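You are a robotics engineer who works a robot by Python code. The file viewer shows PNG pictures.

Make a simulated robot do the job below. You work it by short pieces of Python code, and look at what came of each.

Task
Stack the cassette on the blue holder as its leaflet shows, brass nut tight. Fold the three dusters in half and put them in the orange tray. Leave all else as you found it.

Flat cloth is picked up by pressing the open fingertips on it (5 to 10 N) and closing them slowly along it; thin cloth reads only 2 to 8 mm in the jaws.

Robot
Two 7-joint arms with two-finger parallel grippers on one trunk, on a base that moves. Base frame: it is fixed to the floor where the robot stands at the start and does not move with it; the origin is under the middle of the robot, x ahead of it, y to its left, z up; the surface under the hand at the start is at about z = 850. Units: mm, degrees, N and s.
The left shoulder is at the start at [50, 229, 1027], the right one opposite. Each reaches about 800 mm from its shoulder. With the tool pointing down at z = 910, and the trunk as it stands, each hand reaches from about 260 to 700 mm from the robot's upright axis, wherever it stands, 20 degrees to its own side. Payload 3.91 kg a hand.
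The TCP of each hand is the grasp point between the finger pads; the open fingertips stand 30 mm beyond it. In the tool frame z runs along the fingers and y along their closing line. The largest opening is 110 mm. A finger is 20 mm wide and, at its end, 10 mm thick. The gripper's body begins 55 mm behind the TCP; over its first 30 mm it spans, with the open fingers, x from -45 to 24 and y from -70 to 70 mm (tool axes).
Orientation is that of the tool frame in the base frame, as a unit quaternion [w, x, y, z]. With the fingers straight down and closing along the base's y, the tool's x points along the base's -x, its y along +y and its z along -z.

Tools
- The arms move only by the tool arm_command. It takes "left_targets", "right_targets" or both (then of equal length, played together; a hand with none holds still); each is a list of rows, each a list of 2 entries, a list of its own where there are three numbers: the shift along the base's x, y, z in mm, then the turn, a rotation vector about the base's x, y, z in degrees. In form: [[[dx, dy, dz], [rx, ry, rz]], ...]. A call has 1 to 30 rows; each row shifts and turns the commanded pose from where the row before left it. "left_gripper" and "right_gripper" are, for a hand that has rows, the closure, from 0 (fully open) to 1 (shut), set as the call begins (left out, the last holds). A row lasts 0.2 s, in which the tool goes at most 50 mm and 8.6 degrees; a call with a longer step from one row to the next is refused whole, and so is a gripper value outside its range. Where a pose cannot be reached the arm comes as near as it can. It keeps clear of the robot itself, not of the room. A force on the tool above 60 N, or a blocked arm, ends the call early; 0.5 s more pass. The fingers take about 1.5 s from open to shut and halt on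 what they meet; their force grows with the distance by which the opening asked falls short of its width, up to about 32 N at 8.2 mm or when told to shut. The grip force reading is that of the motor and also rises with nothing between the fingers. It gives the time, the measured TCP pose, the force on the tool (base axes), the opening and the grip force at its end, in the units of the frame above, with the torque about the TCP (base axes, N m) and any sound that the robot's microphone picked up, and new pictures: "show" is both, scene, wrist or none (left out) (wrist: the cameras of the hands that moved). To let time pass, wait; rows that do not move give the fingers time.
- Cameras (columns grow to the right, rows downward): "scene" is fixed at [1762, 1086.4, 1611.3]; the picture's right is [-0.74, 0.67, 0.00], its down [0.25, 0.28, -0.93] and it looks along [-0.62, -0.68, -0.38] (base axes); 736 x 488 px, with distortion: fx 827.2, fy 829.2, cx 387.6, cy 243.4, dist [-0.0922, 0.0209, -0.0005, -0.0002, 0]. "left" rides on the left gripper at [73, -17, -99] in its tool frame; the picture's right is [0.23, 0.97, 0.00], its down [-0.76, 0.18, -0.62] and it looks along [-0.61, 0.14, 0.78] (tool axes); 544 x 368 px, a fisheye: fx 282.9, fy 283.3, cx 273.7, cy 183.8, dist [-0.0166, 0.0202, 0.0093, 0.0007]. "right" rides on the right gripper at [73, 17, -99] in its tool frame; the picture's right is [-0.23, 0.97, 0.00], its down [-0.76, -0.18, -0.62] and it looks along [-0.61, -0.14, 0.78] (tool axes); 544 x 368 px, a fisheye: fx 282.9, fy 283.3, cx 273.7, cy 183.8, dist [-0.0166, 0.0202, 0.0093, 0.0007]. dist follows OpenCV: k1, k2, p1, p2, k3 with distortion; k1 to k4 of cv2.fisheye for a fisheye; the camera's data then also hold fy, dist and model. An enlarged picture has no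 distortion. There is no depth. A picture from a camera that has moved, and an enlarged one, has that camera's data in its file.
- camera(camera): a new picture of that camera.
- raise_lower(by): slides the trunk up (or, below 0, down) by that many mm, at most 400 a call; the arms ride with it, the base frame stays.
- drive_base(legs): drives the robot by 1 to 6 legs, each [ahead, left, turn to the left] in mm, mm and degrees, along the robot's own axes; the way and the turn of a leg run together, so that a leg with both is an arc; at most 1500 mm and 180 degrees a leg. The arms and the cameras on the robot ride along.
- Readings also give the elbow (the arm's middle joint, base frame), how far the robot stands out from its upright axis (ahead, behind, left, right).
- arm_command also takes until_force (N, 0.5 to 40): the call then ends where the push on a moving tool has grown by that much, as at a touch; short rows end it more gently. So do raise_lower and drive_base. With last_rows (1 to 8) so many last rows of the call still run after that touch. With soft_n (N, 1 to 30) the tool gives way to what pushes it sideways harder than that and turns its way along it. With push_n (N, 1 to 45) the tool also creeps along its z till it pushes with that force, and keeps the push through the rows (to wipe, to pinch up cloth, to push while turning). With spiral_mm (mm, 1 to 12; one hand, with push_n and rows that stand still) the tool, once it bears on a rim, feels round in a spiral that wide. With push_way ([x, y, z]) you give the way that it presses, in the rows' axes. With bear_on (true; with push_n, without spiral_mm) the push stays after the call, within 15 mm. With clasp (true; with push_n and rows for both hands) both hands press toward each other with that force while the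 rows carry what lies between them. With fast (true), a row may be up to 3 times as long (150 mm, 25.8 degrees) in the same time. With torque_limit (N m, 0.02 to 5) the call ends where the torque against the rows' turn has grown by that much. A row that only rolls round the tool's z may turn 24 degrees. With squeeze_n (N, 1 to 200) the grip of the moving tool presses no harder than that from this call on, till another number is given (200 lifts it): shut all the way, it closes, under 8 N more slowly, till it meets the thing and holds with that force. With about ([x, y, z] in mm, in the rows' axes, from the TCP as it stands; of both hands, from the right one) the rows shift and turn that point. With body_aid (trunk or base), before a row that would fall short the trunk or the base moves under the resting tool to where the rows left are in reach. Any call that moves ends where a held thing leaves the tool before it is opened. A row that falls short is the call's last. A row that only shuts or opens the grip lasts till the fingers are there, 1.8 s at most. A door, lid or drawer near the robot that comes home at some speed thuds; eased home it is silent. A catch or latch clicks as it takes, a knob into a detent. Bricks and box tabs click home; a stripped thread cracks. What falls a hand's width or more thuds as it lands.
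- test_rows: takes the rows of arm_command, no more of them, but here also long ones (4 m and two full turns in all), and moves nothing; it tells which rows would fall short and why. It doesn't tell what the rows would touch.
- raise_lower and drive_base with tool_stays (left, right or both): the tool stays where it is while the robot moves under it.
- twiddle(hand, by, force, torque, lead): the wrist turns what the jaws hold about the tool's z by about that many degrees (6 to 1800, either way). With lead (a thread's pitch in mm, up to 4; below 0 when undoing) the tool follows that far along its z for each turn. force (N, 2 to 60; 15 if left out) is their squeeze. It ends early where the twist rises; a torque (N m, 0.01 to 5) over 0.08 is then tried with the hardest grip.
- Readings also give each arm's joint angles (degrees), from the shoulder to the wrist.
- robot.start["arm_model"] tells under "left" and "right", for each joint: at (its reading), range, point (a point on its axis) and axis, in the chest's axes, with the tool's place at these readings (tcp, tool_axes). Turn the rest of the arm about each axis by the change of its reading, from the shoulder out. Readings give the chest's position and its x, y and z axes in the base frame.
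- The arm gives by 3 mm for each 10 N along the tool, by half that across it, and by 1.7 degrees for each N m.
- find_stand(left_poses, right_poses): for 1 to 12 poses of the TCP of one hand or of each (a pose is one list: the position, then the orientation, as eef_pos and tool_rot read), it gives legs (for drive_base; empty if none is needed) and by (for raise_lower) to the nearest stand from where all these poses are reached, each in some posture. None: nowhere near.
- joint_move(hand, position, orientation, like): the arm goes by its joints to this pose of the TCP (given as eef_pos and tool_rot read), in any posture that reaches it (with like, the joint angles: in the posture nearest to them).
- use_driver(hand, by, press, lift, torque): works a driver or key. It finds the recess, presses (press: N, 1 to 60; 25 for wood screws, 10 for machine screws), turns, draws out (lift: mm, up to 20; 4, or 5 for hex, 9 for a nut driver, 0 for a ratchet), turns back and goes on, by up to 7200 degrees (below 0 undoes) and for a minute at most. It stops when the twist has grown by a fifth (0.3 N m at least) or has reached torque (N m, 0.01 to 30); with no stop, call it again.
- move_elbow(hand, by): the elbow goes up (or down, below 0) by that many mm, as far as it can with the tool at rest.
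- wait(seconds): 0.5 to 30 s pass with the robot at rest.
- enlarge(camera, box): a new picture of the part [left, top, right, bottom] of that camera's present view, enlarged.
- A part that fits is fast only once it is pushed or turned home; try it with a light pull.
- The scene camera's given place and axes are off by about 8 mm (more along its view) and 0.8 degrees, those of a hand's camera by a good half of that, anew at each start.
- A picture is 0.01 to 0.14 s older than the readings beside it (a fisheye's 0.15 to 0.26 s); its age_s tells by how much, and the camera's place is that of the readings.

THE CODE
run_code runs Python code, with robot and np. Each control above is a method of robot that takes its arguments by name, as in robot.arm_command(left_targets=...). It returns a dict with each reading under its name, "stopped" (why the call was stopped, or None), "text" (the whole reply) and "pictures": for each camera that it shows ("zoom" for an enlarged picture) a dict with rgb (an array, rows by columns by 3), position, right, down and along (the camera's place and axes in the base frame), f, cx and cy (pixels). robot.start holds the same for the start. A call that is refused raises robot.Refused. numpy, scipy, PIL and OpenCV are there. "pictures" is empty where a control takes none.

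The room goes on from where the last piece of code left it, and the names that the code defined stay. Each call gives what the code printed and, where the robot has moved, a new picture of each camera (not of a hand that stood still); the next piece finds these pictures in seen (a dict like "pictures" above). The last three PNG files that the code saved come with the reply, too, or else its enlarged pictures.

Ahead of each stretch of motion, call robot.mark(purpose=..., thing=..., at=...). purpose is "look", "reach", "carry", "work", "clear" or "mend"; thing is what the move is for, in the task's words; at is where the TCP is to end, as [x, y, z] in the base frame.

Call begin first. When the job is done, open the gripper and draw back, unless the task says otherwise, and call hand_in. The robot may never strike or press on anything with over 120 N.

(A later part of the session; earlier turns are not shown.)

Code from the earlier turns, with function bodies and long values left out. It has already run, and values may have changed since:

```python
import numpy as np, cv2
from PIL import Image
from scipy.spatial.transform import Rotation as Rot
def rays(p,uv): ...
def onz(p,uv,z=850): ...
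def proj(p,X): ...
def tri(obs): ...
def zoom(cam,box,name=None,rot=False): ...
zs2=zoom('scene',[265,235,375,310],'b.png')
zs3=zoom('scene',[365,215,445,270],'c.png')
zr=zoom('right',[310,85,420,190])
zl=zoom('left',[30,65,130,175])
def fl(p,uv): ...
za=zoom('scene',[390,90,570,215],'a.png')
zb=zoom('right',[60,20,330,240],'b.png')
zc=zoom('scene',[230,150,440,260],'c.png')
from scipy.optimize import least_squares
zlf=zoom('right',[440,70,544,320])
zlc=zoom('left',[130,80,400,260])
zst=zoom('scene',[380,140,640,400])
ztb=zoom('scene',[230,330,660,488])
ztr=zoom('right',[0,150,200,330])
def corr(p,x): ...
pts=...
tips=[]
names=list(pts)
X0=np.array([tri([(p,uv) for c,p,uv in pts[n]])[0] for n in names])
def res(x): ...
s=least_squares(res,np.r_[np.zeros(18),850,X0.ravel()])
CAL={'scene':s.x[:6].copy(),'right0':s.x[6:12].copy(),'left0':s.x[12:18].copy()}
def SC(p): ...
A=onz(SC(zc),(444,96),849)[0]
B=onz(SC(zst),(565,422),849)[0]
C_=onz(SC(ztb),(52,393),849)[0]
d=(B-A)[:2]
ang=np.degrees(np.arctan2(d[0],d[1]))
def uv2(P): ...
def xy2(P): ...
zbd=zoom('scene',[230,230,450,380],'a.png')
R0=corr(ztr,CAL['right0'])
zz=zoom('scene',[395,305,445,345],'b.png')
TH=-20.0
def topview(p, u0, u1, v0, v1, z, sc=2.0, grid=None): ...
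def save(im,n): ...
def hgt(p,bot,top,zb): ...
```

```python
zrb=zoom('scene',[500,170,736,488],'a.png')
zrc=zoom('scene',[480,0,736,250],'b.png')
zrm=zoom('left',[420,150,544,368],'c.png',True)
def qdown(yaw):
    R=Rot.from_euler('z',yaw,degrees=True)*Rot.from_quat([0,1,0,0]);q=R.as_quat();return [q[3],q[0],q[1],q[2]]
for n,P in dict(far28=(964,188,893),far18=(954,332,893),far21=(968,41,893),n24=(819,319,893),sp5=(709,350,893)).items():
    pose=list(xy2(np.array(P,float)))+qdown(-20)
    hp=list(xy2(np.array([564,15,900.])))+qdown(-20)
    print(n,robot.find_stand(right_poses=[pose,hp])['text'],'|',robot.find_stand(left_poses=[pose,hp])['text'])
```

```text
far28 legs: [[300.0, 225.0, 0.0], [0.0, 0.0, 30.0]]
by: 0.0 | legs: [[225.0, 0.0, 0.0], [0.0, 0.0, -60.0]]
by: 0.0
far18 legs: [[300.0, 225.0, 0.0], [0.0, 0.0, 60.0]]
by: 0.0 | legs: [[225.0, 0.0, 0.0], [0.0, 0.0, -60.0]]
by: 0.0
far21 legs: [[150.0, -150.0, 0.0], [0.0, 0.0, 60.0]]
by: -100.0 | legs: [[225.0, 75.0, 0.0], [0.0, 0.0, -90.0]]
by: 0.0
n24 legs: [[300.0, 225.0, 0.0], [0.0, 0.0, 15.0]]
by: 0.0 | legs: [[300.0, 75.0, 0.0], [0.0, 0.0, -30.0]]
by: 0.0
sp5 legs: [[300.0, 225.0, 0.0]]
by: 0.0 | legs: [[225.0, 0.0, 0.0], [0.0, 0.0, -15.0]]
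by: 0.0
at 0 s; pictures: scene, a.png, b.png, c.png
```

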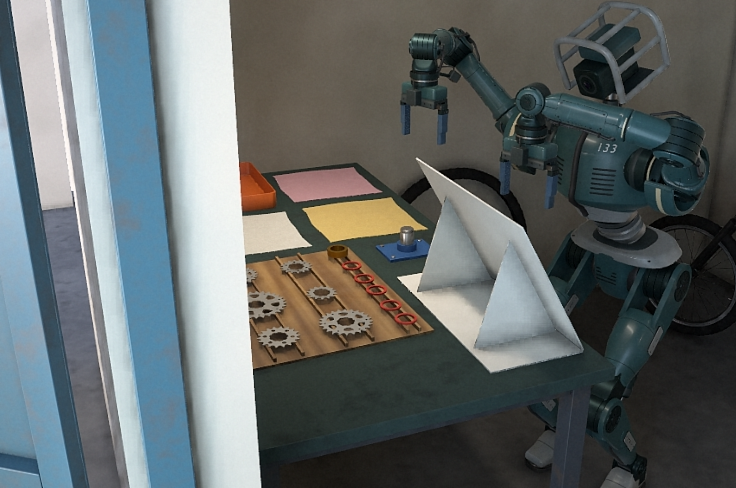

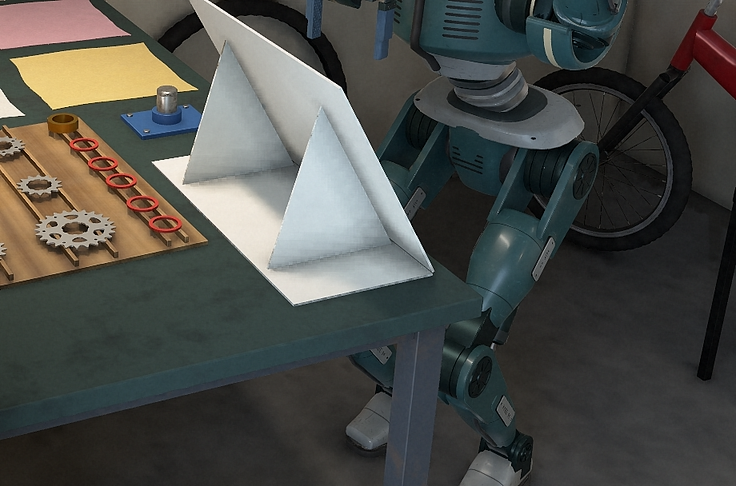

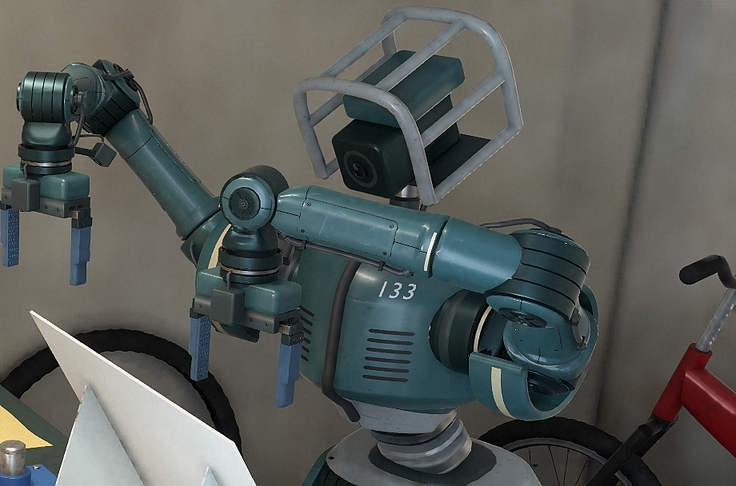

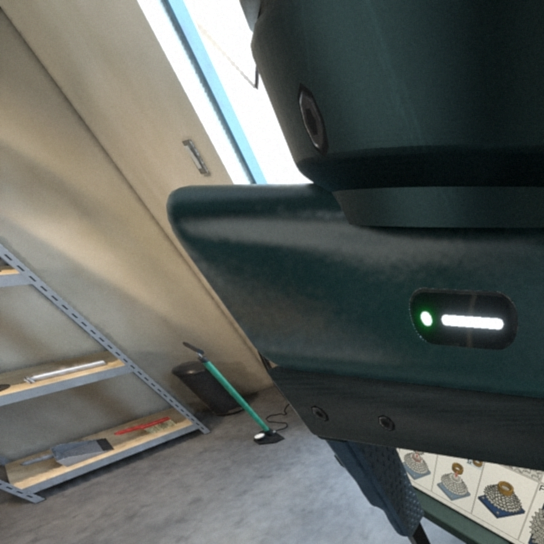

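```python
Z=SC(zrb); im=zrb['rgb'].copy()
for z in range(0,1100,100):
    q=proj(Z,[0,0,z])[0].astype(int);cv2.circle(im,tuple(q),2,(255,0,0),-1);cv2.putText(im,str(z),tuple(q+[3,3]),0,.35,(255,255,0),1)
def onplane(p,uv,ax,val):
    d=rays(p,uv);t=(val-p['position'][ax])/d[:,ax];return p['position']+d*t[:,None]
for y in (150,180,200,220,240): print(y,'hipcap',onplane(Z,(586,176),1,y)[0],'kneecap',onplane(Z,(479,376),1,y)[0],'kneefront',onplane(Z,(440,370),1,y-50)[0])
print('feet',onz(Z,[(346,440),(365,452),(385,452),(470,487),(530,470)],0))
save(im,'a.png')
TH=0
save(topview(Z,-250,250,-300,300,750,1.5,50),'b.png');TH=-20.
Z2=SC(zrc)
print('chest bar',onplane(Z2,[(328,390),(340,290),(356,418)],1,60))
print('shoulder shell',onplane(Z2,[(470,380),(530,420),(598,330)],1,229))
```

```text
150 hipcap [-195.7  150.   644.8] kneecap [ 86.2 150.  347.5] kneefront [132.3 100.  355.6]
180 hipcap [-133.2  180.   675.5] kneecap [139.7 180.  387.7] kneefront [181.7 130.  393.6]
200 hipcap [-91.4 200.  696.1] kneecap [175.4 200.  414.6] kneefront [214.7 150.  418.9]
220 hipcap [-49.7 220.  716.6] kneecap [211.1 220.  441.4] kneefront [247.6 170.  444.3]
240 hipcap [ -8.  240.  737.1] kneecap [246.8 240.  468.3] kneefront [280.6 190.  469.6]
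feet [[  23.9 -164.3    0. ]
 [  25.8 -113.9    0. ]
 [  -4.4  -86.6    0. ]
 [ -41.    90.7    0. ]
 [-173.6  141.9    0. ]]
chest bar [[ 243.7   60.   973.3]
 [ 238.9   60.  1096.4]
 [ 177.8   60.   920.9]]
shoulder shell [[ 218.2  229.  1024.2]
 [  64.6  229.   937.5]
 [ -75.5  229.  1021.6]]
at 0 s; pictures: a.png, b.png
```

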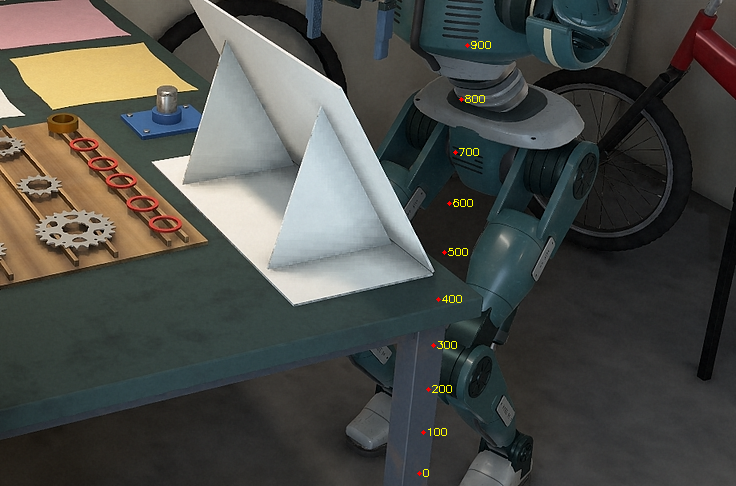

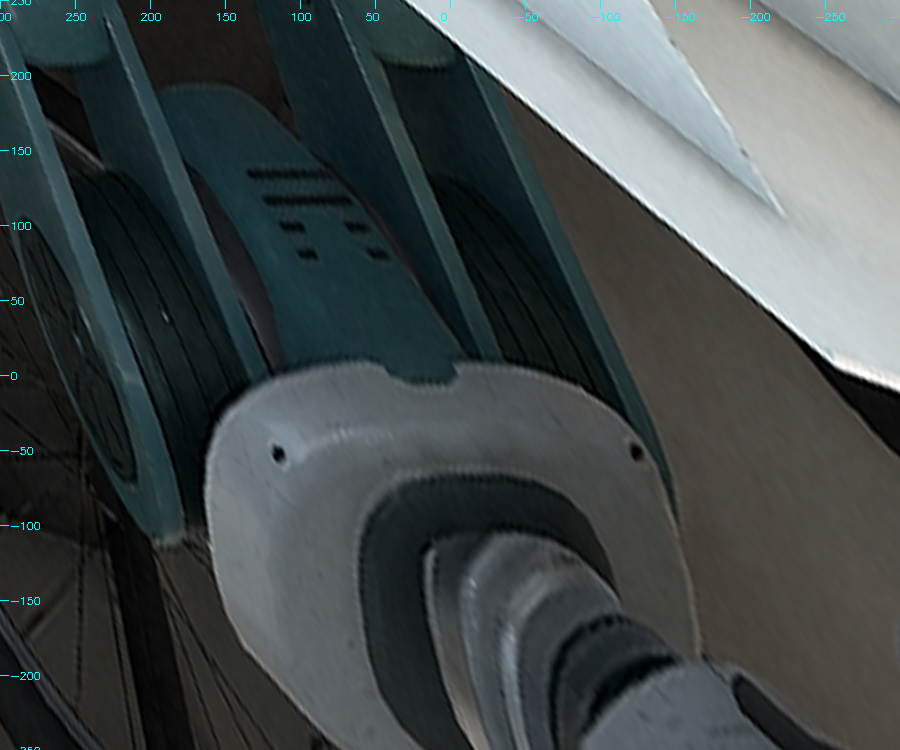

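```python
AM=robot.start['arm_model']
def rotm(a,ang):
    a=np.array(a,float);a/=np.linalg.norm(a);K=np.array([[0,-a[2],a[1]],[a[2],0,-a[0]],[-a[1],a[0],0]])
    return np.eye(3)+np.sin(ang)*K+(1-np.cos(ang))*K@K
def fk(h,q):
    m=AM[h];R=np.eye(3);t=np.zeros(3);P=[];Ax=[]
    for i in range(7):
        p=np.array(m['point'][i]);a=np.array(m['axis'][i])
        P.append(R@p+t);Ax.append(R@a/np.linalg.norm(a))
        Ri=rotm(a,np.radians(q[i]-m['at'][i]))
        t=R@(p-Ri@p)+t;R=R@Ri
    return R@np.array(m['tcp'])+t,R@np.array(m['tool_axes']).T,np.array(P),np.array(Ax)
for h in('left','right'):
    T,R,P,Ax=fk(h,AM[h]['at']);print(h,T,np.linalg.norm(P[3]-P[1]),np.linalg.norm(P[5]-P[3]),np.linalg.norm(T-P[5]))
    T,R,P,Ax=fk(h,[0,0,0,0,0,0,0]);print(T,P,np.round(Ax,2))
r=robot.test_rows(right_targets=[[[100,100,-50],[0,0,20]],[[300,0,0],[0,0,0]]]);print(r)
```

```text
left [416.1  60.7  13. ] 310.64225404796434 300.64726840601764 190.00023684195764
[  49.8  228.9 -800. ] [[  50.   164.6    0. ]
 [  50.   229.     0. ]
 [  50.   229.   -93. ]
 [  70.   229.  -310. ]
 [  49.9  228.9 -406. ]
 [  49.9  229.  -610. ]
 [  49.9  229.  -665. ]] [[ 0. -1.  0.]
 [ 1.  0. -0.]
 [-0.  0.  1.]
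 [-0. -1. -0.]
 [ 0. -0.  1.]
 [-0. -1. -0.]
 [ 0.  0.  1.]]
right [ 386.5 -281.8   77.6] 310.6810744155492 300.6587933189382 190.00223682893844
[  50. -229. -800.] [[  50.  -164.6    0. ]
 [  50.  -229.     0. ]
 [  50.  -229.   -93. ]
 [  70.  -229.  -310. ]
 [  50.  -228.9 -406. ]
 [  50.  -229.  -610. ]
 [  50.  -229.  -665. ]] [[ 0. -1.  0.]
 [-1.  0.  0.]
 [-0.  0. -1.]
 [-0. -1. -0.]
 [-0.  0. -1.]
 [-0. -1.  0.]
 [ 0. -0. -1.]]
{'stopped': None, 'text': 'right hand would fall short: row 2 (row 2: joint 2 at its end (1 is at the shoulder); short by 290.0 mm and 0.0 degrees; no clear posture reaches the last pose from here; it does with the base 200.0 mm ahead and 0.0 to the left and the trunk moved by 150.0; with body_aid the robot looks for a place from which the rows are in reach)', 'right hand would fall short': 'row 2 (row 2: joint 2 at its end (1 is at the shoulder); short by 290.0 mm and 0.0 degrees; no clear posture reaches the last pose from here; it does with the base 200.0 mm ahead and 0.0 to the left and the trunk moved by 150.0; with body_aid the robot looks for a place from which the rows are in reach)', 'pictures': {}}
at 0 s; pictures: scene
```

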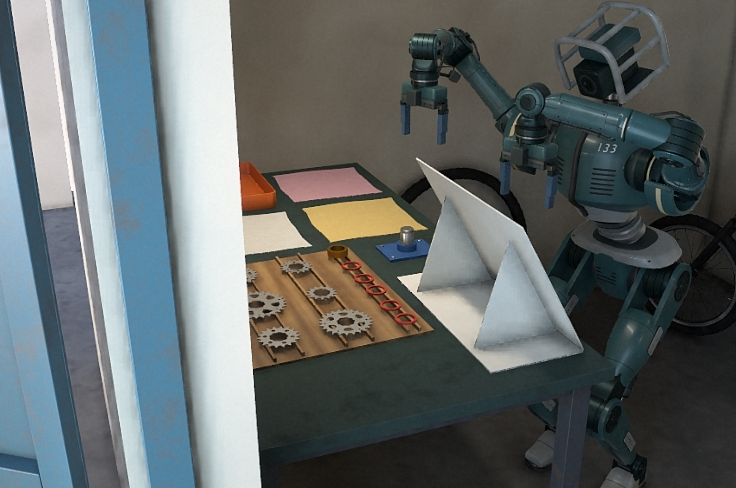

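```python
def Rz(a): return Rot.from_euler('z',a,degrees=True).as_matrix()
def toolR(az):
    # tool straight down, tool x (camera side) at azimuth az in the given frame
    a=np.radians(az);x=np.array([np.cos(a),np.sin(a),0]);z=np.array([0,0,-1.]);return np.stack([x,np.cross(z,x),z],1)
def ik(h,T,R,q0,elb=None,it=60):
    q=np.array(q0,float);rg=np.array(AM[h]['range'])
    for _ in range(it):
        t,r,P,Ax=fk(h,q)
        e=np.r_[(T-t),300*Rot.from_matrix(R@r.T).as_rotvec()]
        J=np.vstack([np.cross(Ax,t-P).T,300*Ax.T])
        if elb is not None:
            Je=np.cross(Ax,P[3]-P).T;Je[:,3:]=0
            J=np.vstack([J,.03*Je]);e=np.r_[e,.03*(elb-P[3])]
        n=np.linalg.norm(e[:6]);
        if n>60:e*=60/n
        dq=np.linalg.solve(J.T@J+np.eye(7)*25,J.T@e)
        q=np.clip(q+np.degrees(dq),rg[:,0]+2,rg[:,1]-2)
    t,r,P,Ax=fk(h,q)
    return q,np.linalg.norm(T-t)+np.degrees(Rot.from_matrix(R@r.T).magnitude())*3,P
LF=np.array([[450+t*150,v,853+t*262] for t in np.linspace(0,1,12) for v in np.linspace(142,562,30)])
def segd(a,b,Q):
    d=b-a;t=np.clip((Q-a)@d/(d@d),0,1);return np.linalg.norm(Q-a-t[:,None]*d,axis=1).min()
targets=dict(hold=(564,15,905),holdup=(564,15,990),t28=(928,188,893),t21=(968,41,893),t21up=(968,41,960),t18=(954,332,893),t24=(819,319,893),t14=(824,184,893),sp1=(722,79,893),sp3=(715,213,893),sp5=(709,350,893),nut=(730,9,893))
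def study(u0,v0,hd,tz,az=270):
    O=np.array([u0,v0,1027+tz]);Rb=Rz(hd);print('stand',u0,v0,hd,tz,'shoulder',O+Rb@[50,229,0])
    for n,T in targets.items():
        Tc=Rb.T@(np.array(T)-O);Rc=Rb.T@toolR(az)
        w=Tc+[0,0,190];sh=np.array([50,229,0]);d=w-sh;left=np.cross([0,0,1],d);left/=np.linalg.norm(left)
        out=[]
        for sw in (20,60,90):
            up=np.cross(d,left);up/=np.linalg.norm(up)
            elb=(w+sh)/2+np.sqrt(max(305**2-d@d/4,100))*(np.cos(np.radians(sw))*up+np.sin(np.radians(sw))*left)
            q,e,P=ik('left',Tc,Rc,[100,23,-93,92,-60,90,0],elb,50)
            W=P@Rb.T+O
            c=min(segd(W[1],W[3],LF)-60,segd(W[3],W[5],LF)-48)
            out.append(f"{np.round(q).astype(int)} e{e:.0f} c{c:.0f}")
        print(n.ljust(7),' | '.join(out))
study(265,30,-30,200)
study(240,90,-40,220)
```

```text
stand 265 30 -30 200 shoulder [ 422.8  203.3 1227. ]
hold    [ 124    1 -145  137 -119   22   73] e124 c112 | [ 103   30 -136  135 -112   55   48] e0 c34 | [  74   44 -105  135 -118   80   35] e0 c-12
holdup  [ 142    6 -145  142  -77   21   35] e68 c125 | [ 118   34 -130  141  -93   58   40] e0 c81 | [  84   45  -96  141 -101   87   36] e0 c35
t28     [ 109   48 -145   71  -52   49  -60] e134 c84 | [  94   57 -127   69  -74   60  -53] e0 c53 | [ 63  60 -75  69 -99  77 -52] e0 c0
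t21     [  93   24 -145   40  -39   59  -60] e32 c50 | [  85   30 -120   40  -66   67  -54] e0 c33 | [ 74  33 -86  40 -95  77 -52] e0 c7
t21up   [ 103   26 -145   48  -40   63  -58] e54 c79 | [  95   34 -123   48  -65   71  -51] e0 c59 | [ 81  37 -88  48 -93  83 -49] e0 c29
t18     [ 102   59 -145   53  -48   56  -83] e69 c63 | [  87   66 -120   52  -69   64  -78] e0 c40 | [ 56  66 -65  52 -96  77 -76] e0 c-3
t24     [ 106   90 -132   96  -93   64  -53] e0 c37 | [  95   90 -122   96  -93   63  -53] e0 c37 | [  86   90 -113   96  -93   63  -53] e0 c37
t14     [ 133   63 -145  108  -81   47  -32] e271 c108 | [ 109   67 -142   99  -87   55  -32] e0 c71 | [  44   72  -60   99 -105   78  -35] e0 c-11
sp1     [ 128   35 -145  124  -88   30    5] e255 c110 | [ 106   54 -140  117  -99   53    2] e0 c72 | [  60   64  -83  117 -111   78   -6] e0 c-3
sp3     [ 122   88 -145  124 -107   64  -20] e85 c39 | [ 116   87 -145  123 -107   63  -20] e29 c29 | [  51   88  -80  123 -108   66  -21] e0 c16
sp5     [-22 123 -43 117 -76  19 -50] e0 c46 | [ 57 107 -95 117 -99  53 -48] e0 c5 | [ 117  119 -134  117 -111   78  -55] e0 c-46
nut     [ 121   21 -145  112  -70   28   -1] e192 c119 | [ 101   41 -133  108  -93   54    4] e0 c71 | [  69   51  -91  108 -108   78   -1] e0 c3
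stand 240 90 -40 220 shoulder [ 425.5  233.3 1247. ]
hold    [ 121    6 -145  132 -113   22   70] e156 c120 | [ 100   33 -137  129 -111   53   49] e0 c37 | [  70   47 -103  129 -118   78   37] e0 c-7
holdup  [ 138    9 -145  137  -79   22   40] e112 c141 | [ 115   37 -133  136  -95   57   43] e0 c83 | [  81   49  -97  136 -104   85   38] e0 c40
t28     [ 107   55 -145   69  -54   48  -56] e124 c93 | [  90   63 -124   67  -75   59  -50] e0 c65 | [  53   64  -66   67 -100   75  -49] e0 c15
t21     [  87   29 -145   31  -37   61  -61] e14 c52 | [  80   34 -116   31  -66   67  -55] e0 c39 | [ 72  35 -85  31 -93  74 -54] e0 c21
t21up   [  99   32 -145   42  -40   63  -57] e40 c86 | [  91   38 -122   42  -65   71  -51] e0 c69 | [ 78  41 -86  42 -93  81 -49] e0 c43
t18     [ 101   67 -145   54  -50   54  -79] e67 c77 | [  80   73 -115   54  -71   61  -74] e0 c54 | [ 40  71 -51  54 -96  74 -72] e0 c13
t24     [-42 121 -24  97 -49  25 -64] e0 c126 | [ 65  95 -98  97 -92  57 -47] e0 c67 | [ 136  107 -145   98 -105   73  -50] e88 c6
t14     [ 130   71 -145  104  -86   50  -27] e246 c107 | [ 106   72 -142   97  -89   53  -28] e0 c82 | [  26   74  -44   97 -107   76  -31] e0 c5
sp1     [ 126   42 -145  121  -90   32    9] e269 c115 | [ 102   57 -139  112 -100   52    5] e0 c75 | [  52   66  -77  112 -112   76   -2] e0 c12
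sp3     [ 111   90 -145  121 -110   61  -13] e7 c42 | [  99   90 -134  121 -110   61  -13] e0 c40 | [  76   90 -111  121 -110   61  -13] e0 c40
sp5     [-17 118 -51 118 -91  18 -32] e0 c51 | [  70  111 -111  118 -104   52  -39] e0 c14 | [ 115  126 -135  118 -115   77  -49] e0 c-43
nut     [ 118   27 -145  107  -71   29    2] e204 c129 | [  98   45 -133  103  -93   53    6] e0 c82 | [  65   54  -88  103 -109   76    1] e0 c18
at 0 s; pictures: none, as the robot has not moved
```

```python
def studyR(u0,v0,hd,tz,az=270,sws=(45,70,100)):
    O=np.array([u0,v0,1027+tz]);Rb=Rz(hd);print('stand',u0,v0,hd,tz,'shoulder',O+Rb@[50,-229,0])
    for n,T in targets.items():
        Tc=Rb.T@(np.array(T)-O);Rc=Rb.T@toolR(az)
        w=Tc+[0,0,190];sh=np.array([50,-229,0]);d=w-sh;left=np.cross([0,0,1],d);left/=np.linalg.norm(left)
        out=[]
        for sw in sws:
            up=np.cross(d,left);up/=np.linalg.norm(up)
            elb=(w+sh)/2+np.sqrt(max(305**2-d@d/4,100))*(np.cos(np.radians(sw))*up-np.sin(np.radians(sw))*left)
            q,e,P=ik('right',Tc,Rc,[90,35,-100,92,-80,70,0],elb,50)
            W=P@Rb.T+O
            c=min(segd(W[1],W[3],LF)-60,segd(W[3],W[5],LF)-48)
            out.append(f"{np.round(q).astype(int)} e{e:.0f} c{c:.0f}")
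        print(n.ljust(7),' | '.join(out))
studyR(320,390,10,220)
studyR(320,390,10,220,90,(70,))
# bench leg
Z=SC(ztb)
for uvp in [(567,290),(588,290),(612,285),(545,480),(568,485),(597,480)]:
    d=rays(Z,uvp)[0];o=uv2(Z['position']);dd=uv2(d)
    print(uvp,[ (o+dd*(v-o[1])/dd[1]) for v in (600,580,560)])
```

```text
stand 320 390 10 220 shoulder [ 409.   173.2 1247. ]
hold    [  24  109  -78  135 -119   42  142] e0 c81 | [  87  115 -126  135 -119   63  128] e0 c81 | [ 121  135 -143  135 -126   86  112] e0 c81
holdup  [ 25 126 -67 142 -98  43 129] e12 c103 | [  67  121  -93  142 -102   67  124] e11 c103 | [ 113  130 -121  142 -109   95  116] e9 c102
t28     [  95   29 -140   62  -58   53  119] e0 c80 | [  83   37 -112   62  -82   65  124] e0 c58 | [  64   37  -74   62 -108   80  123] e0 c23
t21     [  84   35 -131   32  -52   64   90] e0 c54 | [  77   38 -106   32  -75   69   93] e0 c46 | [  68   38  -74   32 -101   77   93] e0 c31
t21up   [  97   38 -139   43  -50   66   94] e0 c91 | [  87   43 -110   43  -75   74   98] e0 c79 | [  73   43  -73   43 -102   85   98] e0 c56
t18     [  87    7 -136   37  -52   61  122] e0 c52 | [  81   11 -112   37  -76   68  125] e0 c34 | [  71   12  -82   37 -104   78  125] e0 c7
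t24     [ 102   20 -142   88  -72   44  156] e0 c100 | [  88   31 -117   88  -92   62  159] e0 c62 | [  64   34  -82   88 -112   82  154] e0 c10
t14     [ 106   39 -145   94  -77   44  142] e20 c112 | [  88   51 -117   94  -94   61  144] e0 c93 | [  53   52  -69   94 -113   83  139] e0 c67
sp1     [ 120   71 -145  116 -100   50  143] e143 c98 | [  90   78 -123  114 -105   60  140] e0 c84 | [   4   68  -22  114 -118   84  131] e0 c78
sp3     [ 110   41 -145  118 -100   42  170] e67 c67 | [  90   55 -124  118 -107   60  167] e0 c45 | [  44   58  -68  118 -119   84  157] e0 c25
sp5     [ 106   15 -143  109  -89   40  170] e50 c62 | [  89   29 -120  109 -103   61  170] e42 c61 | [  61   35  -88  109 -117   85  170] e16 c8
nut     [ 120   83 -145  108  -98   56  125] e97 c139 | [  86   85 -117  107 -100   60  125] e0 c132 | [ -10   67   -3  107 -116   84  117] e0 c127
stand 320 390 10 220 shoulder [ 409.   173.2 1247. ]
hold    [  87  115 -126  135 -119   63  -52] e0 c81
holdup  [  67  121  -93  142 -102   67  -56] e10 c103
t28     [  83   37 -112   62  -82   65  -56] e0 c58
t21     [  77   38 -105   32  -75   69  -87] e0 c46
t21up   [  87   43 -110   43  -75   74  -82] e0 c79
t18     [  81   11 -112   37  -76   68  -55] e0 c34
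t24     [  88   31 -117   88  -92   62  -21] e0 c62
t14     [  88   51 -117   94  -94   61  -36] e0 c93
sp1     [  90   78 -123  114 -105   60  -40] e0 c84
sp3     [  90   55 -124  118 -107   60  -13] e0 c45
sp5     [  90   29 -122  109 -102   60    4] e0 c61
nut     [  85   85 -117  107 -100   60  -55] e0 c132
(567, 290) [array([519. , 600. , 811.6]), array([504.1, 580. , 796.1]), array([489.2, 560. , 780.6])]
(588, 290) [array([492.4, 600. , 805.2]), array([476.9, 580. , 789.6]), array([461.5, 560. , 773.9])]
(612, 285) [array([462.1, 600. , 804.1]), array([446.1, 580. , 788.5]), array([430.1, 560. , 772.8])]
(545, 480) [array([522.5, 600. , 566.2]), array([507.6, 580. , 545.9]), array([492.8, 560. , 525.6])]
(568, 485) [array([490.7, 600. , 549.1]), array([475.2, 580. , 528.5]), array([459.8, 560. , 507.8])]
(597, 480) [array([451.4, 600. , 543.6]), array([435.2, 580. , 522.9]), array([419. , 560. , 502.2])]
at 0 s; pictures: none, as the robot has not moved
```

```python
def q2R(q): return Rot.from_quat([q[1],q[2],q[3],q[0]]).as_matrix()
def R2q(R): q=Rot.from_matrix(R).as_quat();return [float(q[3]),float(q[0]),float(q[1]),float(q[2])]
def testseq(u0,v0,hd,tz,az,seq,hand='right'):
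    O=np.array([u0,v0,tz]);Rb=Rz(hd)
    p=np.array(robot.start[hand+'_eef_pos']);R=q2R(robot.start[hand+'_tool_rot']);rows=[]
    for T in seq:
        Tc=Rb.T@(np.array(T)-O);Rc=Rb.T@toolR(az)
        rows.append([list(Tc-p),list(np.degrees(Rot.from_matrix(Rc@R.T).as_rotvec()))]);p,R=Tc,Rc
    print(robot.test_rows(**{hand+'_targets':rows})['text'])
for az in (90,):
  testseq(320,390,10,220,az,[(800,150,1250),(900,150,1050),(928,188,893),(928,188,960),(740,20,960),(564,15,960),(564,15,902),(564,15,960),(720,40,960),(709,350,893)])
  testseq(320,390,10,220,az,[(700,15,1100),(564,15,960),(564,15,902),(564,15,960),(720,40,960),(709,350,893),(954,332,893),(968,41,893)])
print(robot.find_stand(right_poses=[list(Rz(10).T@(np.array(T)-[320,390,220]))+R2q(Rz(10).T@toolR(90)) for T in [(564,15,960),(564,15,902),(709,350,893),(954,332,893),(968,41,893)]])['text'])
```

```text
right hand would fall short: row 3, 4, 10 (row 3: joint 1, 2 at its end (1 is at the shoulder); short by 94.0 mm and 0.0 degrees; another posture of the arm reaches the last pose; with body_aid the robot looks for a place from which the rows are in reach)
every row is in reach
legs: [[0.0, 0.0, 30.0]]
by: -100.0
at 0 s; pictures: scene
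```

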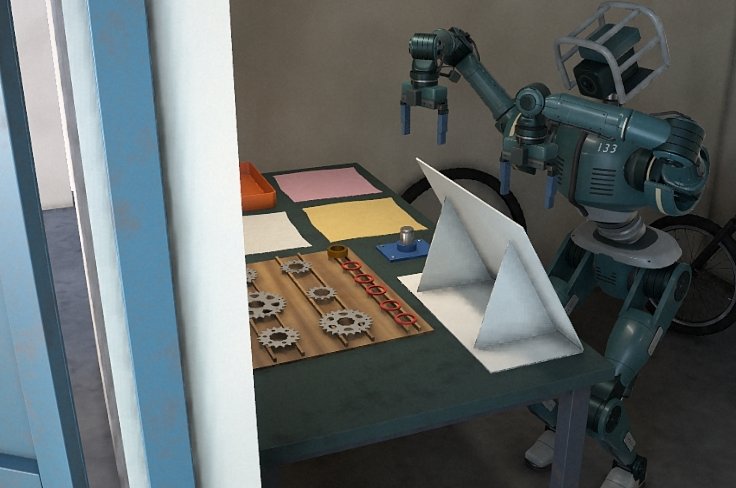

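```python
robot.mark(purpose='reach',thing='cassette sprockets',at=[386,-282,1325])
r=robot.raise_lower(by=220);print(r['text'])
LAST=r
```

```text
clock: 3.3
left_eef_pos: [416.0, 60.5, 1259.6]
left_tool_rot: [0.0, -0.003, 1.0, 0.001]
left_force: [-0.3, -0.1, 0.2]
left_wrist_torque: [0.0, -0.03, 0.0]
left_width: 110.0
left_grip_force: 0.0
left_joint angles: [121.3, 23.2, -92.9, 92.3, -60.8, 98.3, -109.2]
left_elbow: [300.8, 332.9, 1396.9]
right_eef_pos: [386.4, -282.0, 1324.4]
right_tool_rot: [0.002, -0.002, 1.0, 0.002]
right_force: [-0.1, -0.1, -0.4]
right_wrist_torque: [0.01, 0.0, -0.01]
right_width: 110.0
right_grip_force: 0.1
right_joint angles: [-16.1, 136.7, 39.0, 97.3, -43.6, 96.1, -147.2]
right_elbow: [129.9, -433.0, 1467.0]
trunk travel left (down, up): [-467.0, 36.0]
robot x, y, heading: [0.0, 0.2, 0.1]
stands out: [460.0, 300.0, 390.0, 510.0]
chest position: [-0.0, -0.0, 1246.3]
chest axes: [[1.0, 0.0, 0.0], [0.0, 1.0, 0.0], [0.0, 0.0, 1.0]]
at 3 s; pictures: scene, right, left
```

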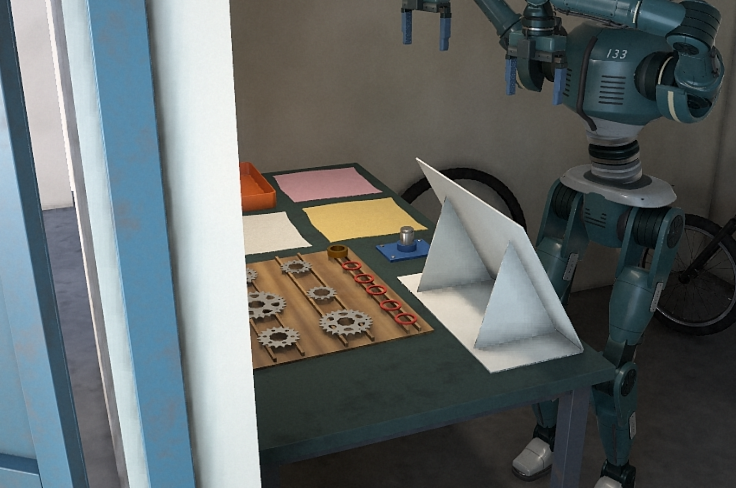

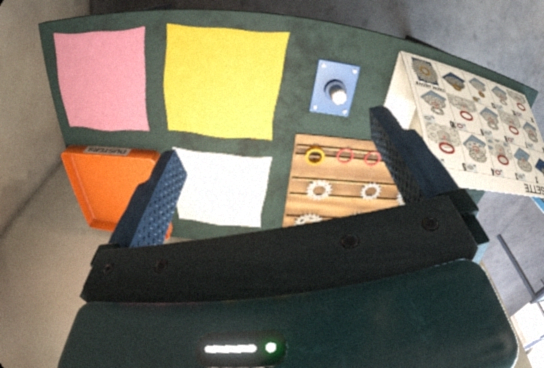

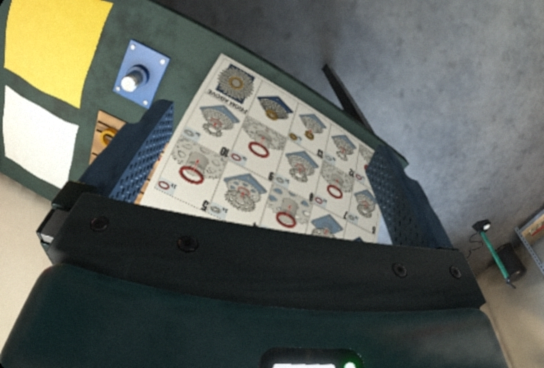

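```python
H1=dict(seen)
z1=zoom('right',[440,85,544,200],'a.png',True)
z2=zoom('left',[255,110,400,255],'b.png',True)
z3=zoom('left',[140,100,290,250],'c.png',True)
```

```text
at 3 s; pictures: a.png, b.png, c.png
```

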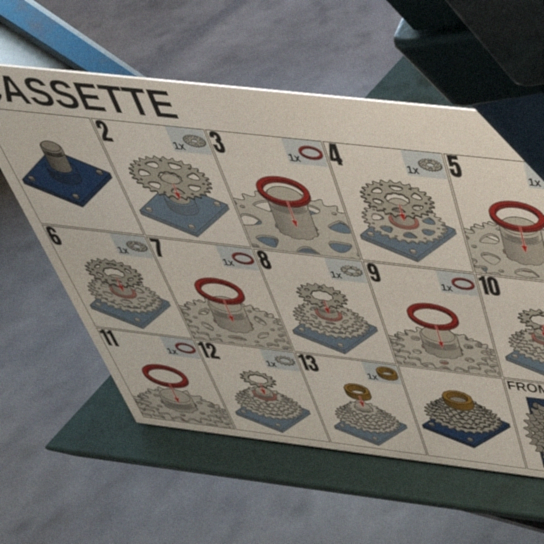

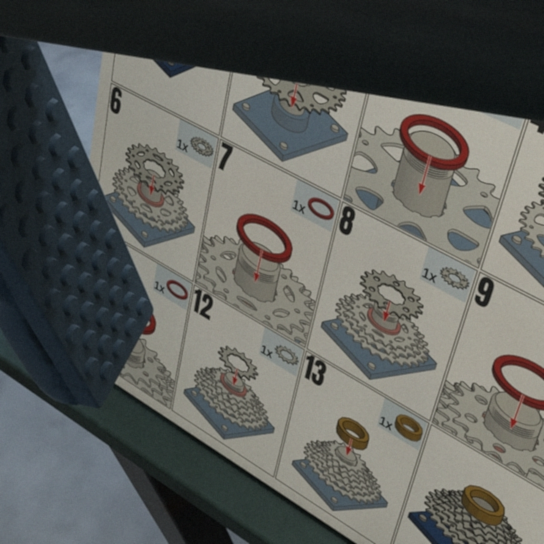

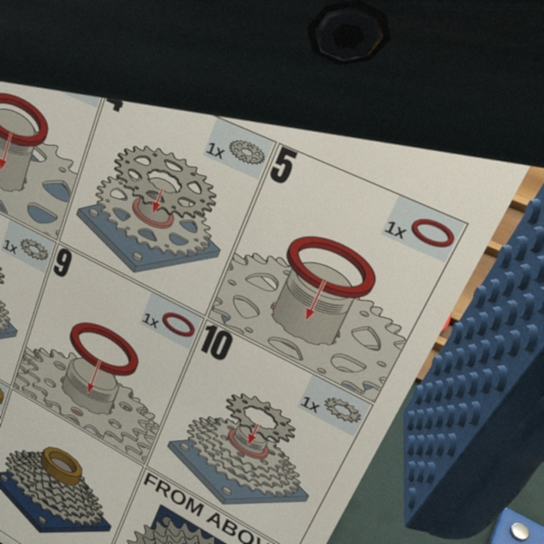

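```python
zrb=zoom('scene',[480,130,736,488])
Z=SC(zrb); im=zrb['rgb'].copy();print(im.shape)
for y,col in ((140,(255,0,0)),(-140,(0,255,0))):
  for z in (500,800,850):
    for x in (-100,0,100):
        q=proj(Z,[x,y,z])[0].astype(int);cv2.circle(im,tuple(q),2,col,-1);cv2.putText(im,f'{x}',tuple(q+[3,3]),0,.3,col,1)
save(im,'a.png')
zt1=zoom('right',[30,10,290,240]);zt2=zoom('right',[270,40,430,230],'c.png',True)
save(topview(corr(zt1,CAL['right0']),400,1120,-720,-40,850,1.3,50),'b.png')
```

```text
(486, 736, 3)
at 3 s; pictures: a.png, c.png, b.png
```

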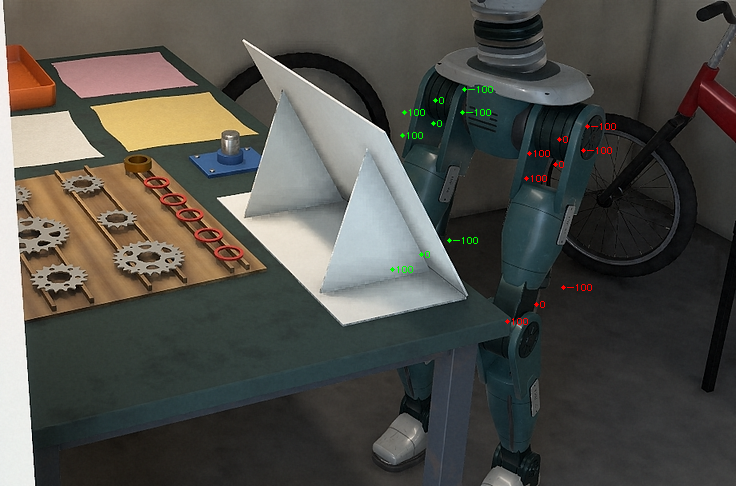

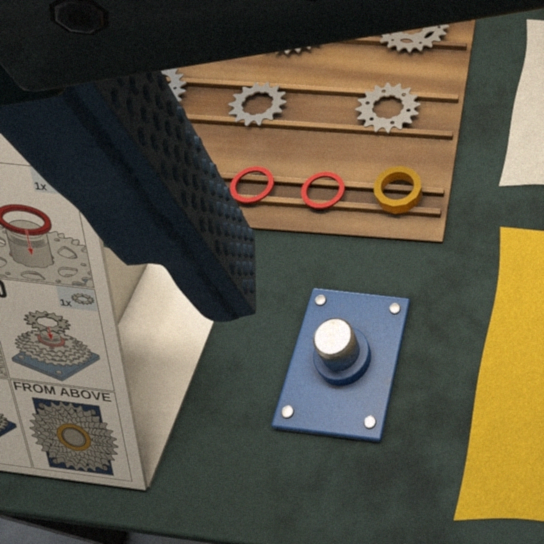

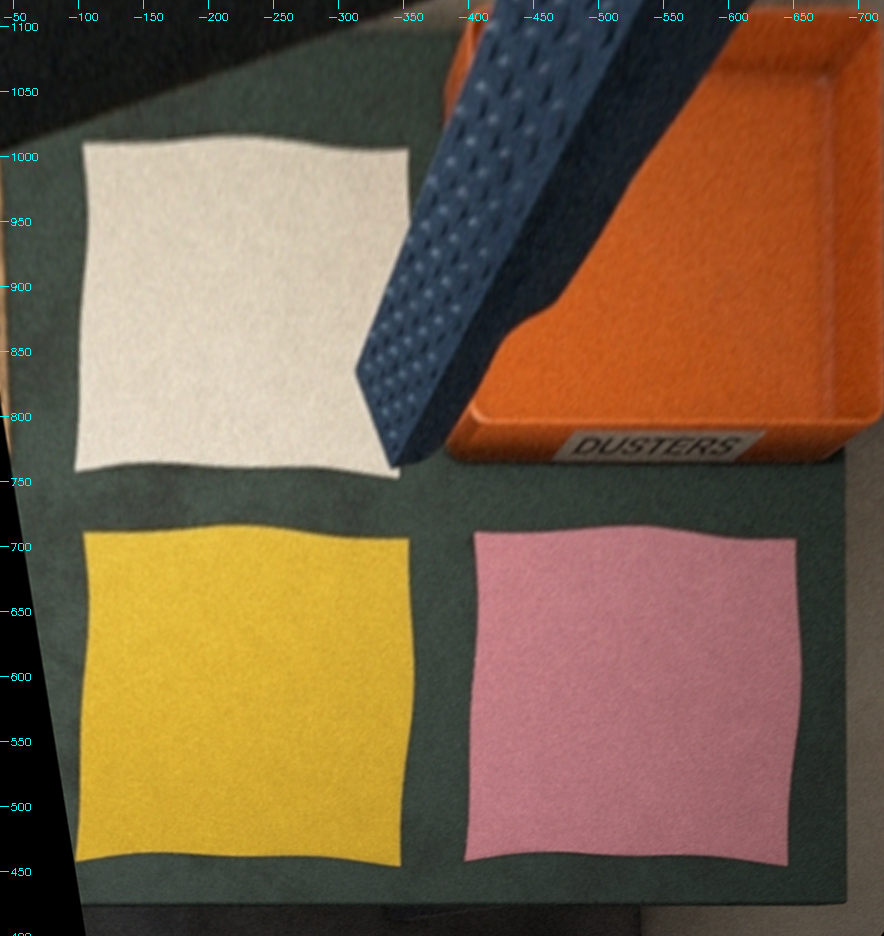

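```python
STAND=(320,390,10)
Rb=Rz(10);Tc=Rb.T@(np.array([945,150,1030.])-[320,390,0]);Rc=toolR(170)
ch=np.array(LAST['chest position'])
w=Tc-ch+[0,0,190];sh=np.array([50,-229,0]);d=w-sh;left=np.cross([0,0,1],d);left/=np.linalg.norm(left);up=np.cross(d,left);up/=np.linalg.norm(up)
sw=55;elb=(w+sh)/2+np.sqrt(305**2-d@d/4)*(np.cos(np.radians(sw))*up-np.sin(np.radians(sw))*left)
q1,e,P=ik('right',Tc-ch,Rc,[90,35,-100,92,-80,70,0],elb,80);print(Tc,q1,e)
q0=np.array(LAST['right_joint angles'])
a=np.array(LAST['right_eef_pos'])
for t in np.linspace(0,1,9):
    T,R,P,_=fk('right',q0+(q1-q0)*t);T=T+ch
    print(round(t,2),T,uv2(T),'z axis',np.round(R[:,2],2),'off',np.linalg.norm(np.cross(T-a,(Tc-a)/np.linalg.norm(Tc-a))).round(),'elbow',P[3]+ch)
```

```text
[ 573.8 -344.9 1030. ] [ 109.1   37.4 -133.9   64.6  -60.9   69.4 -154.1] 0.0021216052223937435
0.0 [ 386.4 -282.  1324.1] [ 459.6 -132.8 1324.1] z axis [ 0.  0. -1.] off 0.0 elbow [ 129.9 -432.4 1467.1]
0.12 [ 381.4 -400.9 1313.8] [ 495.5 -246.3 1313.8] z axis [ 0.1  0.2 -1. ] off 116.0 elbow [  70.6 -481.8 1425.7]
0.25 [ 371.1 -482.8 1255.3] [ 513.8 -326.7 1255.3] z axis [ 0.2  0.3 -0.9] off 195.0 elbow [  39.4 -517.3 1361.7]
0.38 [ 380.2 -507.7 1167.6] [ 530.9 -347.  1167.6] z axis [ 0.2  0.5 -0.8] off 218.0 elbow [  43.8 -536.3 1291.9]
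0.5 [ 412.  -476.9 1082. ] [ 550.3 -307.2 1082. ] z axis [ 0.2  0.6 -0.8] off 188.0 elbow [  81.7 -537.9 1235. ]
0.62 [ 453.  -413.2 1020.6] [ 567.  -233.3 1020.6] z axis [ 0.1  0.7 -0.8] off 132.0 elbow [ 142.  -523.  1205.8]
0.75 [ 491.  -351.5  988.5] [ 581.6 -162.4  988.5] z axis [-0.1  0.6 -0.8] off 93.0 elbow [ 208.5 -493.9 1211.7]
0.88 [ 528.4 -323.9  986.9] [ 607.3 -123.7  986.9] z axis [-0.1  0.3 -0.9] off 66.0 elbow [ 264.4 -453.8 1251.5]
1.0 [ 573.8 -344.9 1030. ] [ 657.2 -127.8 1030. ] z axis [ 0. -0. -1.] off 0.0 elbow [ 295.7 -405.8 1316.5]
at 3 s; pictures: none, as the robot has not moved
```

```python
Tc=Rb.T@(np.array([955,195,1040.])-[320,390,0]);Rc=toolR(-10)
w=Tc-ch+[0,0,190];d=w-sh;left=np.cross([0,0,1],d);left/=np.linalg.norm(left);up=np.cross(d,left);up/=np.linalg.norm(up)
sw=60;elb=(w+sh)/2+np.sqrt(305**2-d@d/4)*(np.cos(np.radians(sw))*up-np.sin(np.radians(sw))*left)
q1,e,P=ik('right',Tc-ch,Rc,[90,35,-100,92,-80,70,0],elb,80);print(Tc,q1,e)
robot.mark(purpose='reach',thing='largest sprocket',at=[float(x) for x in Tc])
try:
    r=robot.joint_move(hand='right',position=[float(x) for x in Tc],orientation=R2q(Rc),like=[float(x) for x in q1]);print(r['text']);LAST=r
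except robot.Refused as ex: print('refused',ex)
```

```text
[ 591.5 -302.3 1040. ] [ 105.4   33.  -125.9   60.7  -64.5   73.6   29.9] 0.0016310756846799456
clock: 8.5
left_eef_pos: [416.0, 60.6, 1260.1]
left_tool_rot: [0.0, -0.003, 1.0, 0.001]
left_force: [-0.2, 0.2, -0.1]
left_wrist_torque: [-0.03, -0.03, 0.01]
left_width: 110.0
left_grip_force: 0.1
left_joint angles: [121.5, 23.2, -93.1, 92.3, -60.6, 98.2, -109.3]
left_elbow: [300.2, 333.2, 1397.9]
right_eef_pos: [591.5, -302.6, 1039.8]
right_tool_rot: [-0.001, 0.996, -0.087, -0.001]
right_force: [0.1, 0.3, 0.1]
right_wrist_torque: [-0.03, 0.02, 0.0]
right_width: 110.0
right_grip_force: 0.1
right_joint angles: [104.1, 33.7, -122.9, 60.6, -66.7, 74.8, 30.3]
right_elbow: [312.1, -387.1, 1301.1]
trunk travel left (down, up): [-467.0, 36.0]
robot x, y, heading: [0.0, 0.2, 0.1]
stands out: [690.0, 300.0, 390.0, 460.0]
chest position: [-0.0, -0.0, 1246.4]
chest axes: [[1.0, 0.0, 0.0], [0.0, 1.0, 0.0], [0.0, 0.0, 1.0]]
at 9 s; pictures: scene, right
```

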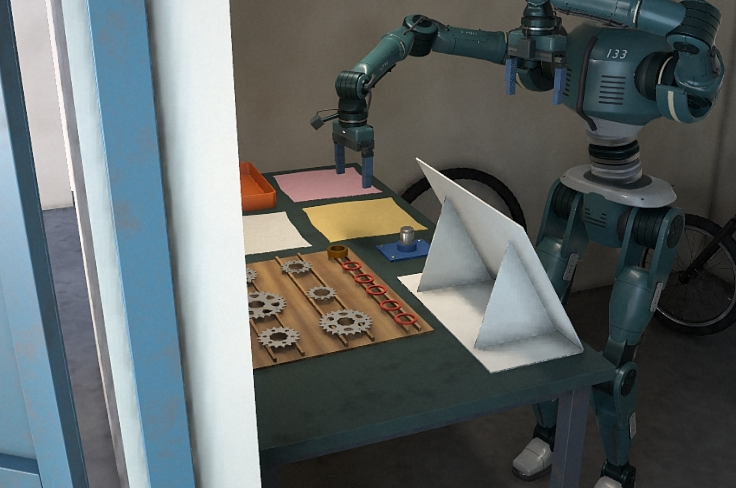

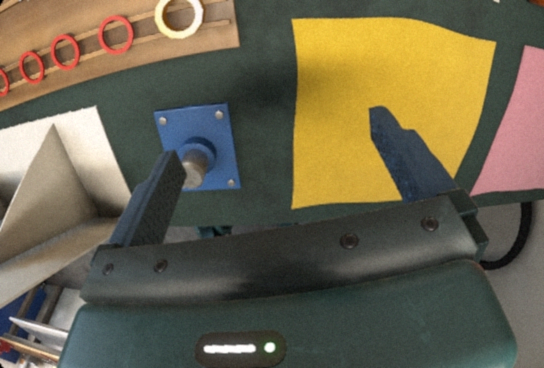

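```python
def pose(r,h='right'): return np.array(r[h+'_eef_pos'],float),q2R(r[h+'_tool_rot'])
V3=dict(pose=pose(LAST),full=seen['right'])
V3['fL']=zoom('right',[125,135,215,225]);V3['fR']=zoom('right',[350,90,440,180]);V3['hold']=zoom('right',[140,90,255,205],'c.png')
p,R=pose(LAST)
for n,k,sgn in (('a.png','fL',-1),('b.png','fR',1)):
    im=V3[k]['rgb'].copy()
    for x in(-10,10):
        for y in (55,65):
            q=proj(V3[k],p+R@[x,sgn*y,30])[0];cv2.circle(im,tuple(q.astype(int)),2,(255,0,0),-1);print(k,x,sgn*y,q)
    save(im,n)
```

```text
fL -10 -55 [391.5 257.6]
fL -10 -65 [309.5 273.6]
fL 10 -55 [310.6 107.9]
fL 10 -65 [222.8 126.6]
fR -10 55 [137.5 325.5]
fR -10 65 [229.2 307.5]
fR 10 55 [138.3 159.8]
fR 10 65 [238.4 138.4]
at 9 s; pictures: c.png, a.png, b.png
```

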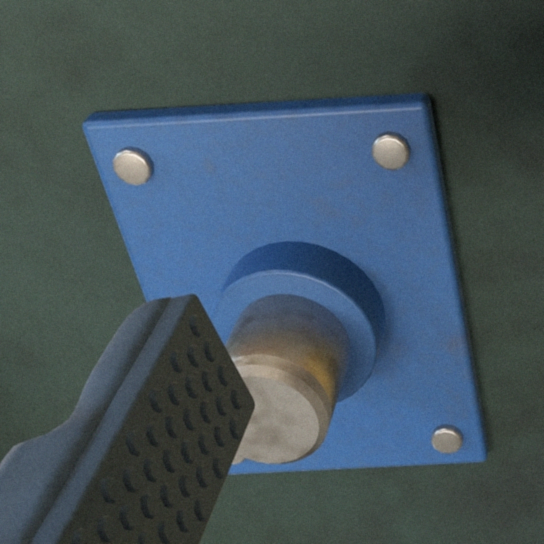

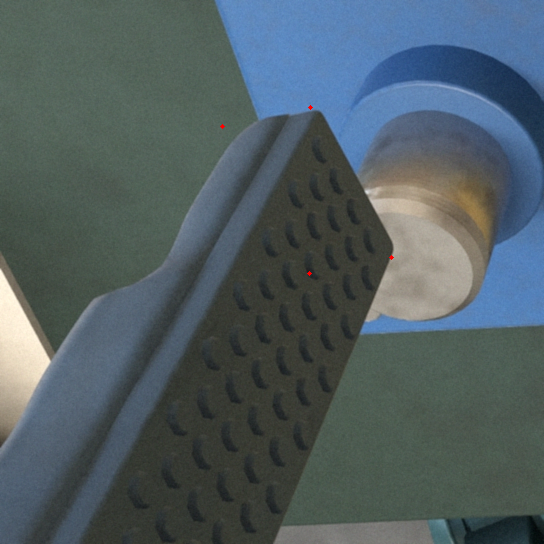

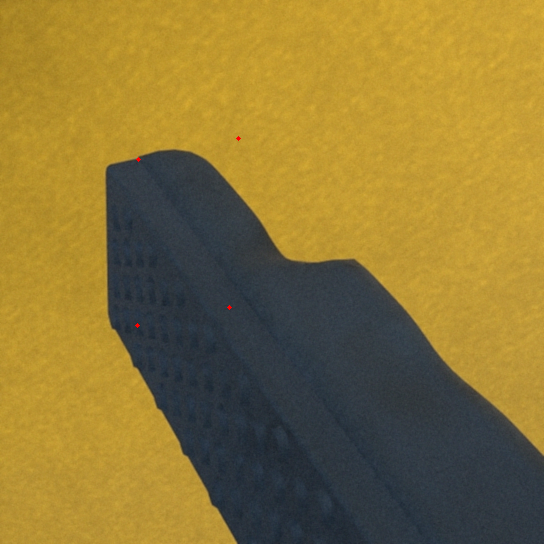

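```python
V3['yel']=zoom('right',[280,5,510,225],'a.png')
V3['sp']=zoom('right',[0,0,250,130],'b.png')
save(zt1['rgb'],'c.png')
```

```text
at 9 s; pictures: a.png, b.png, c.png
```

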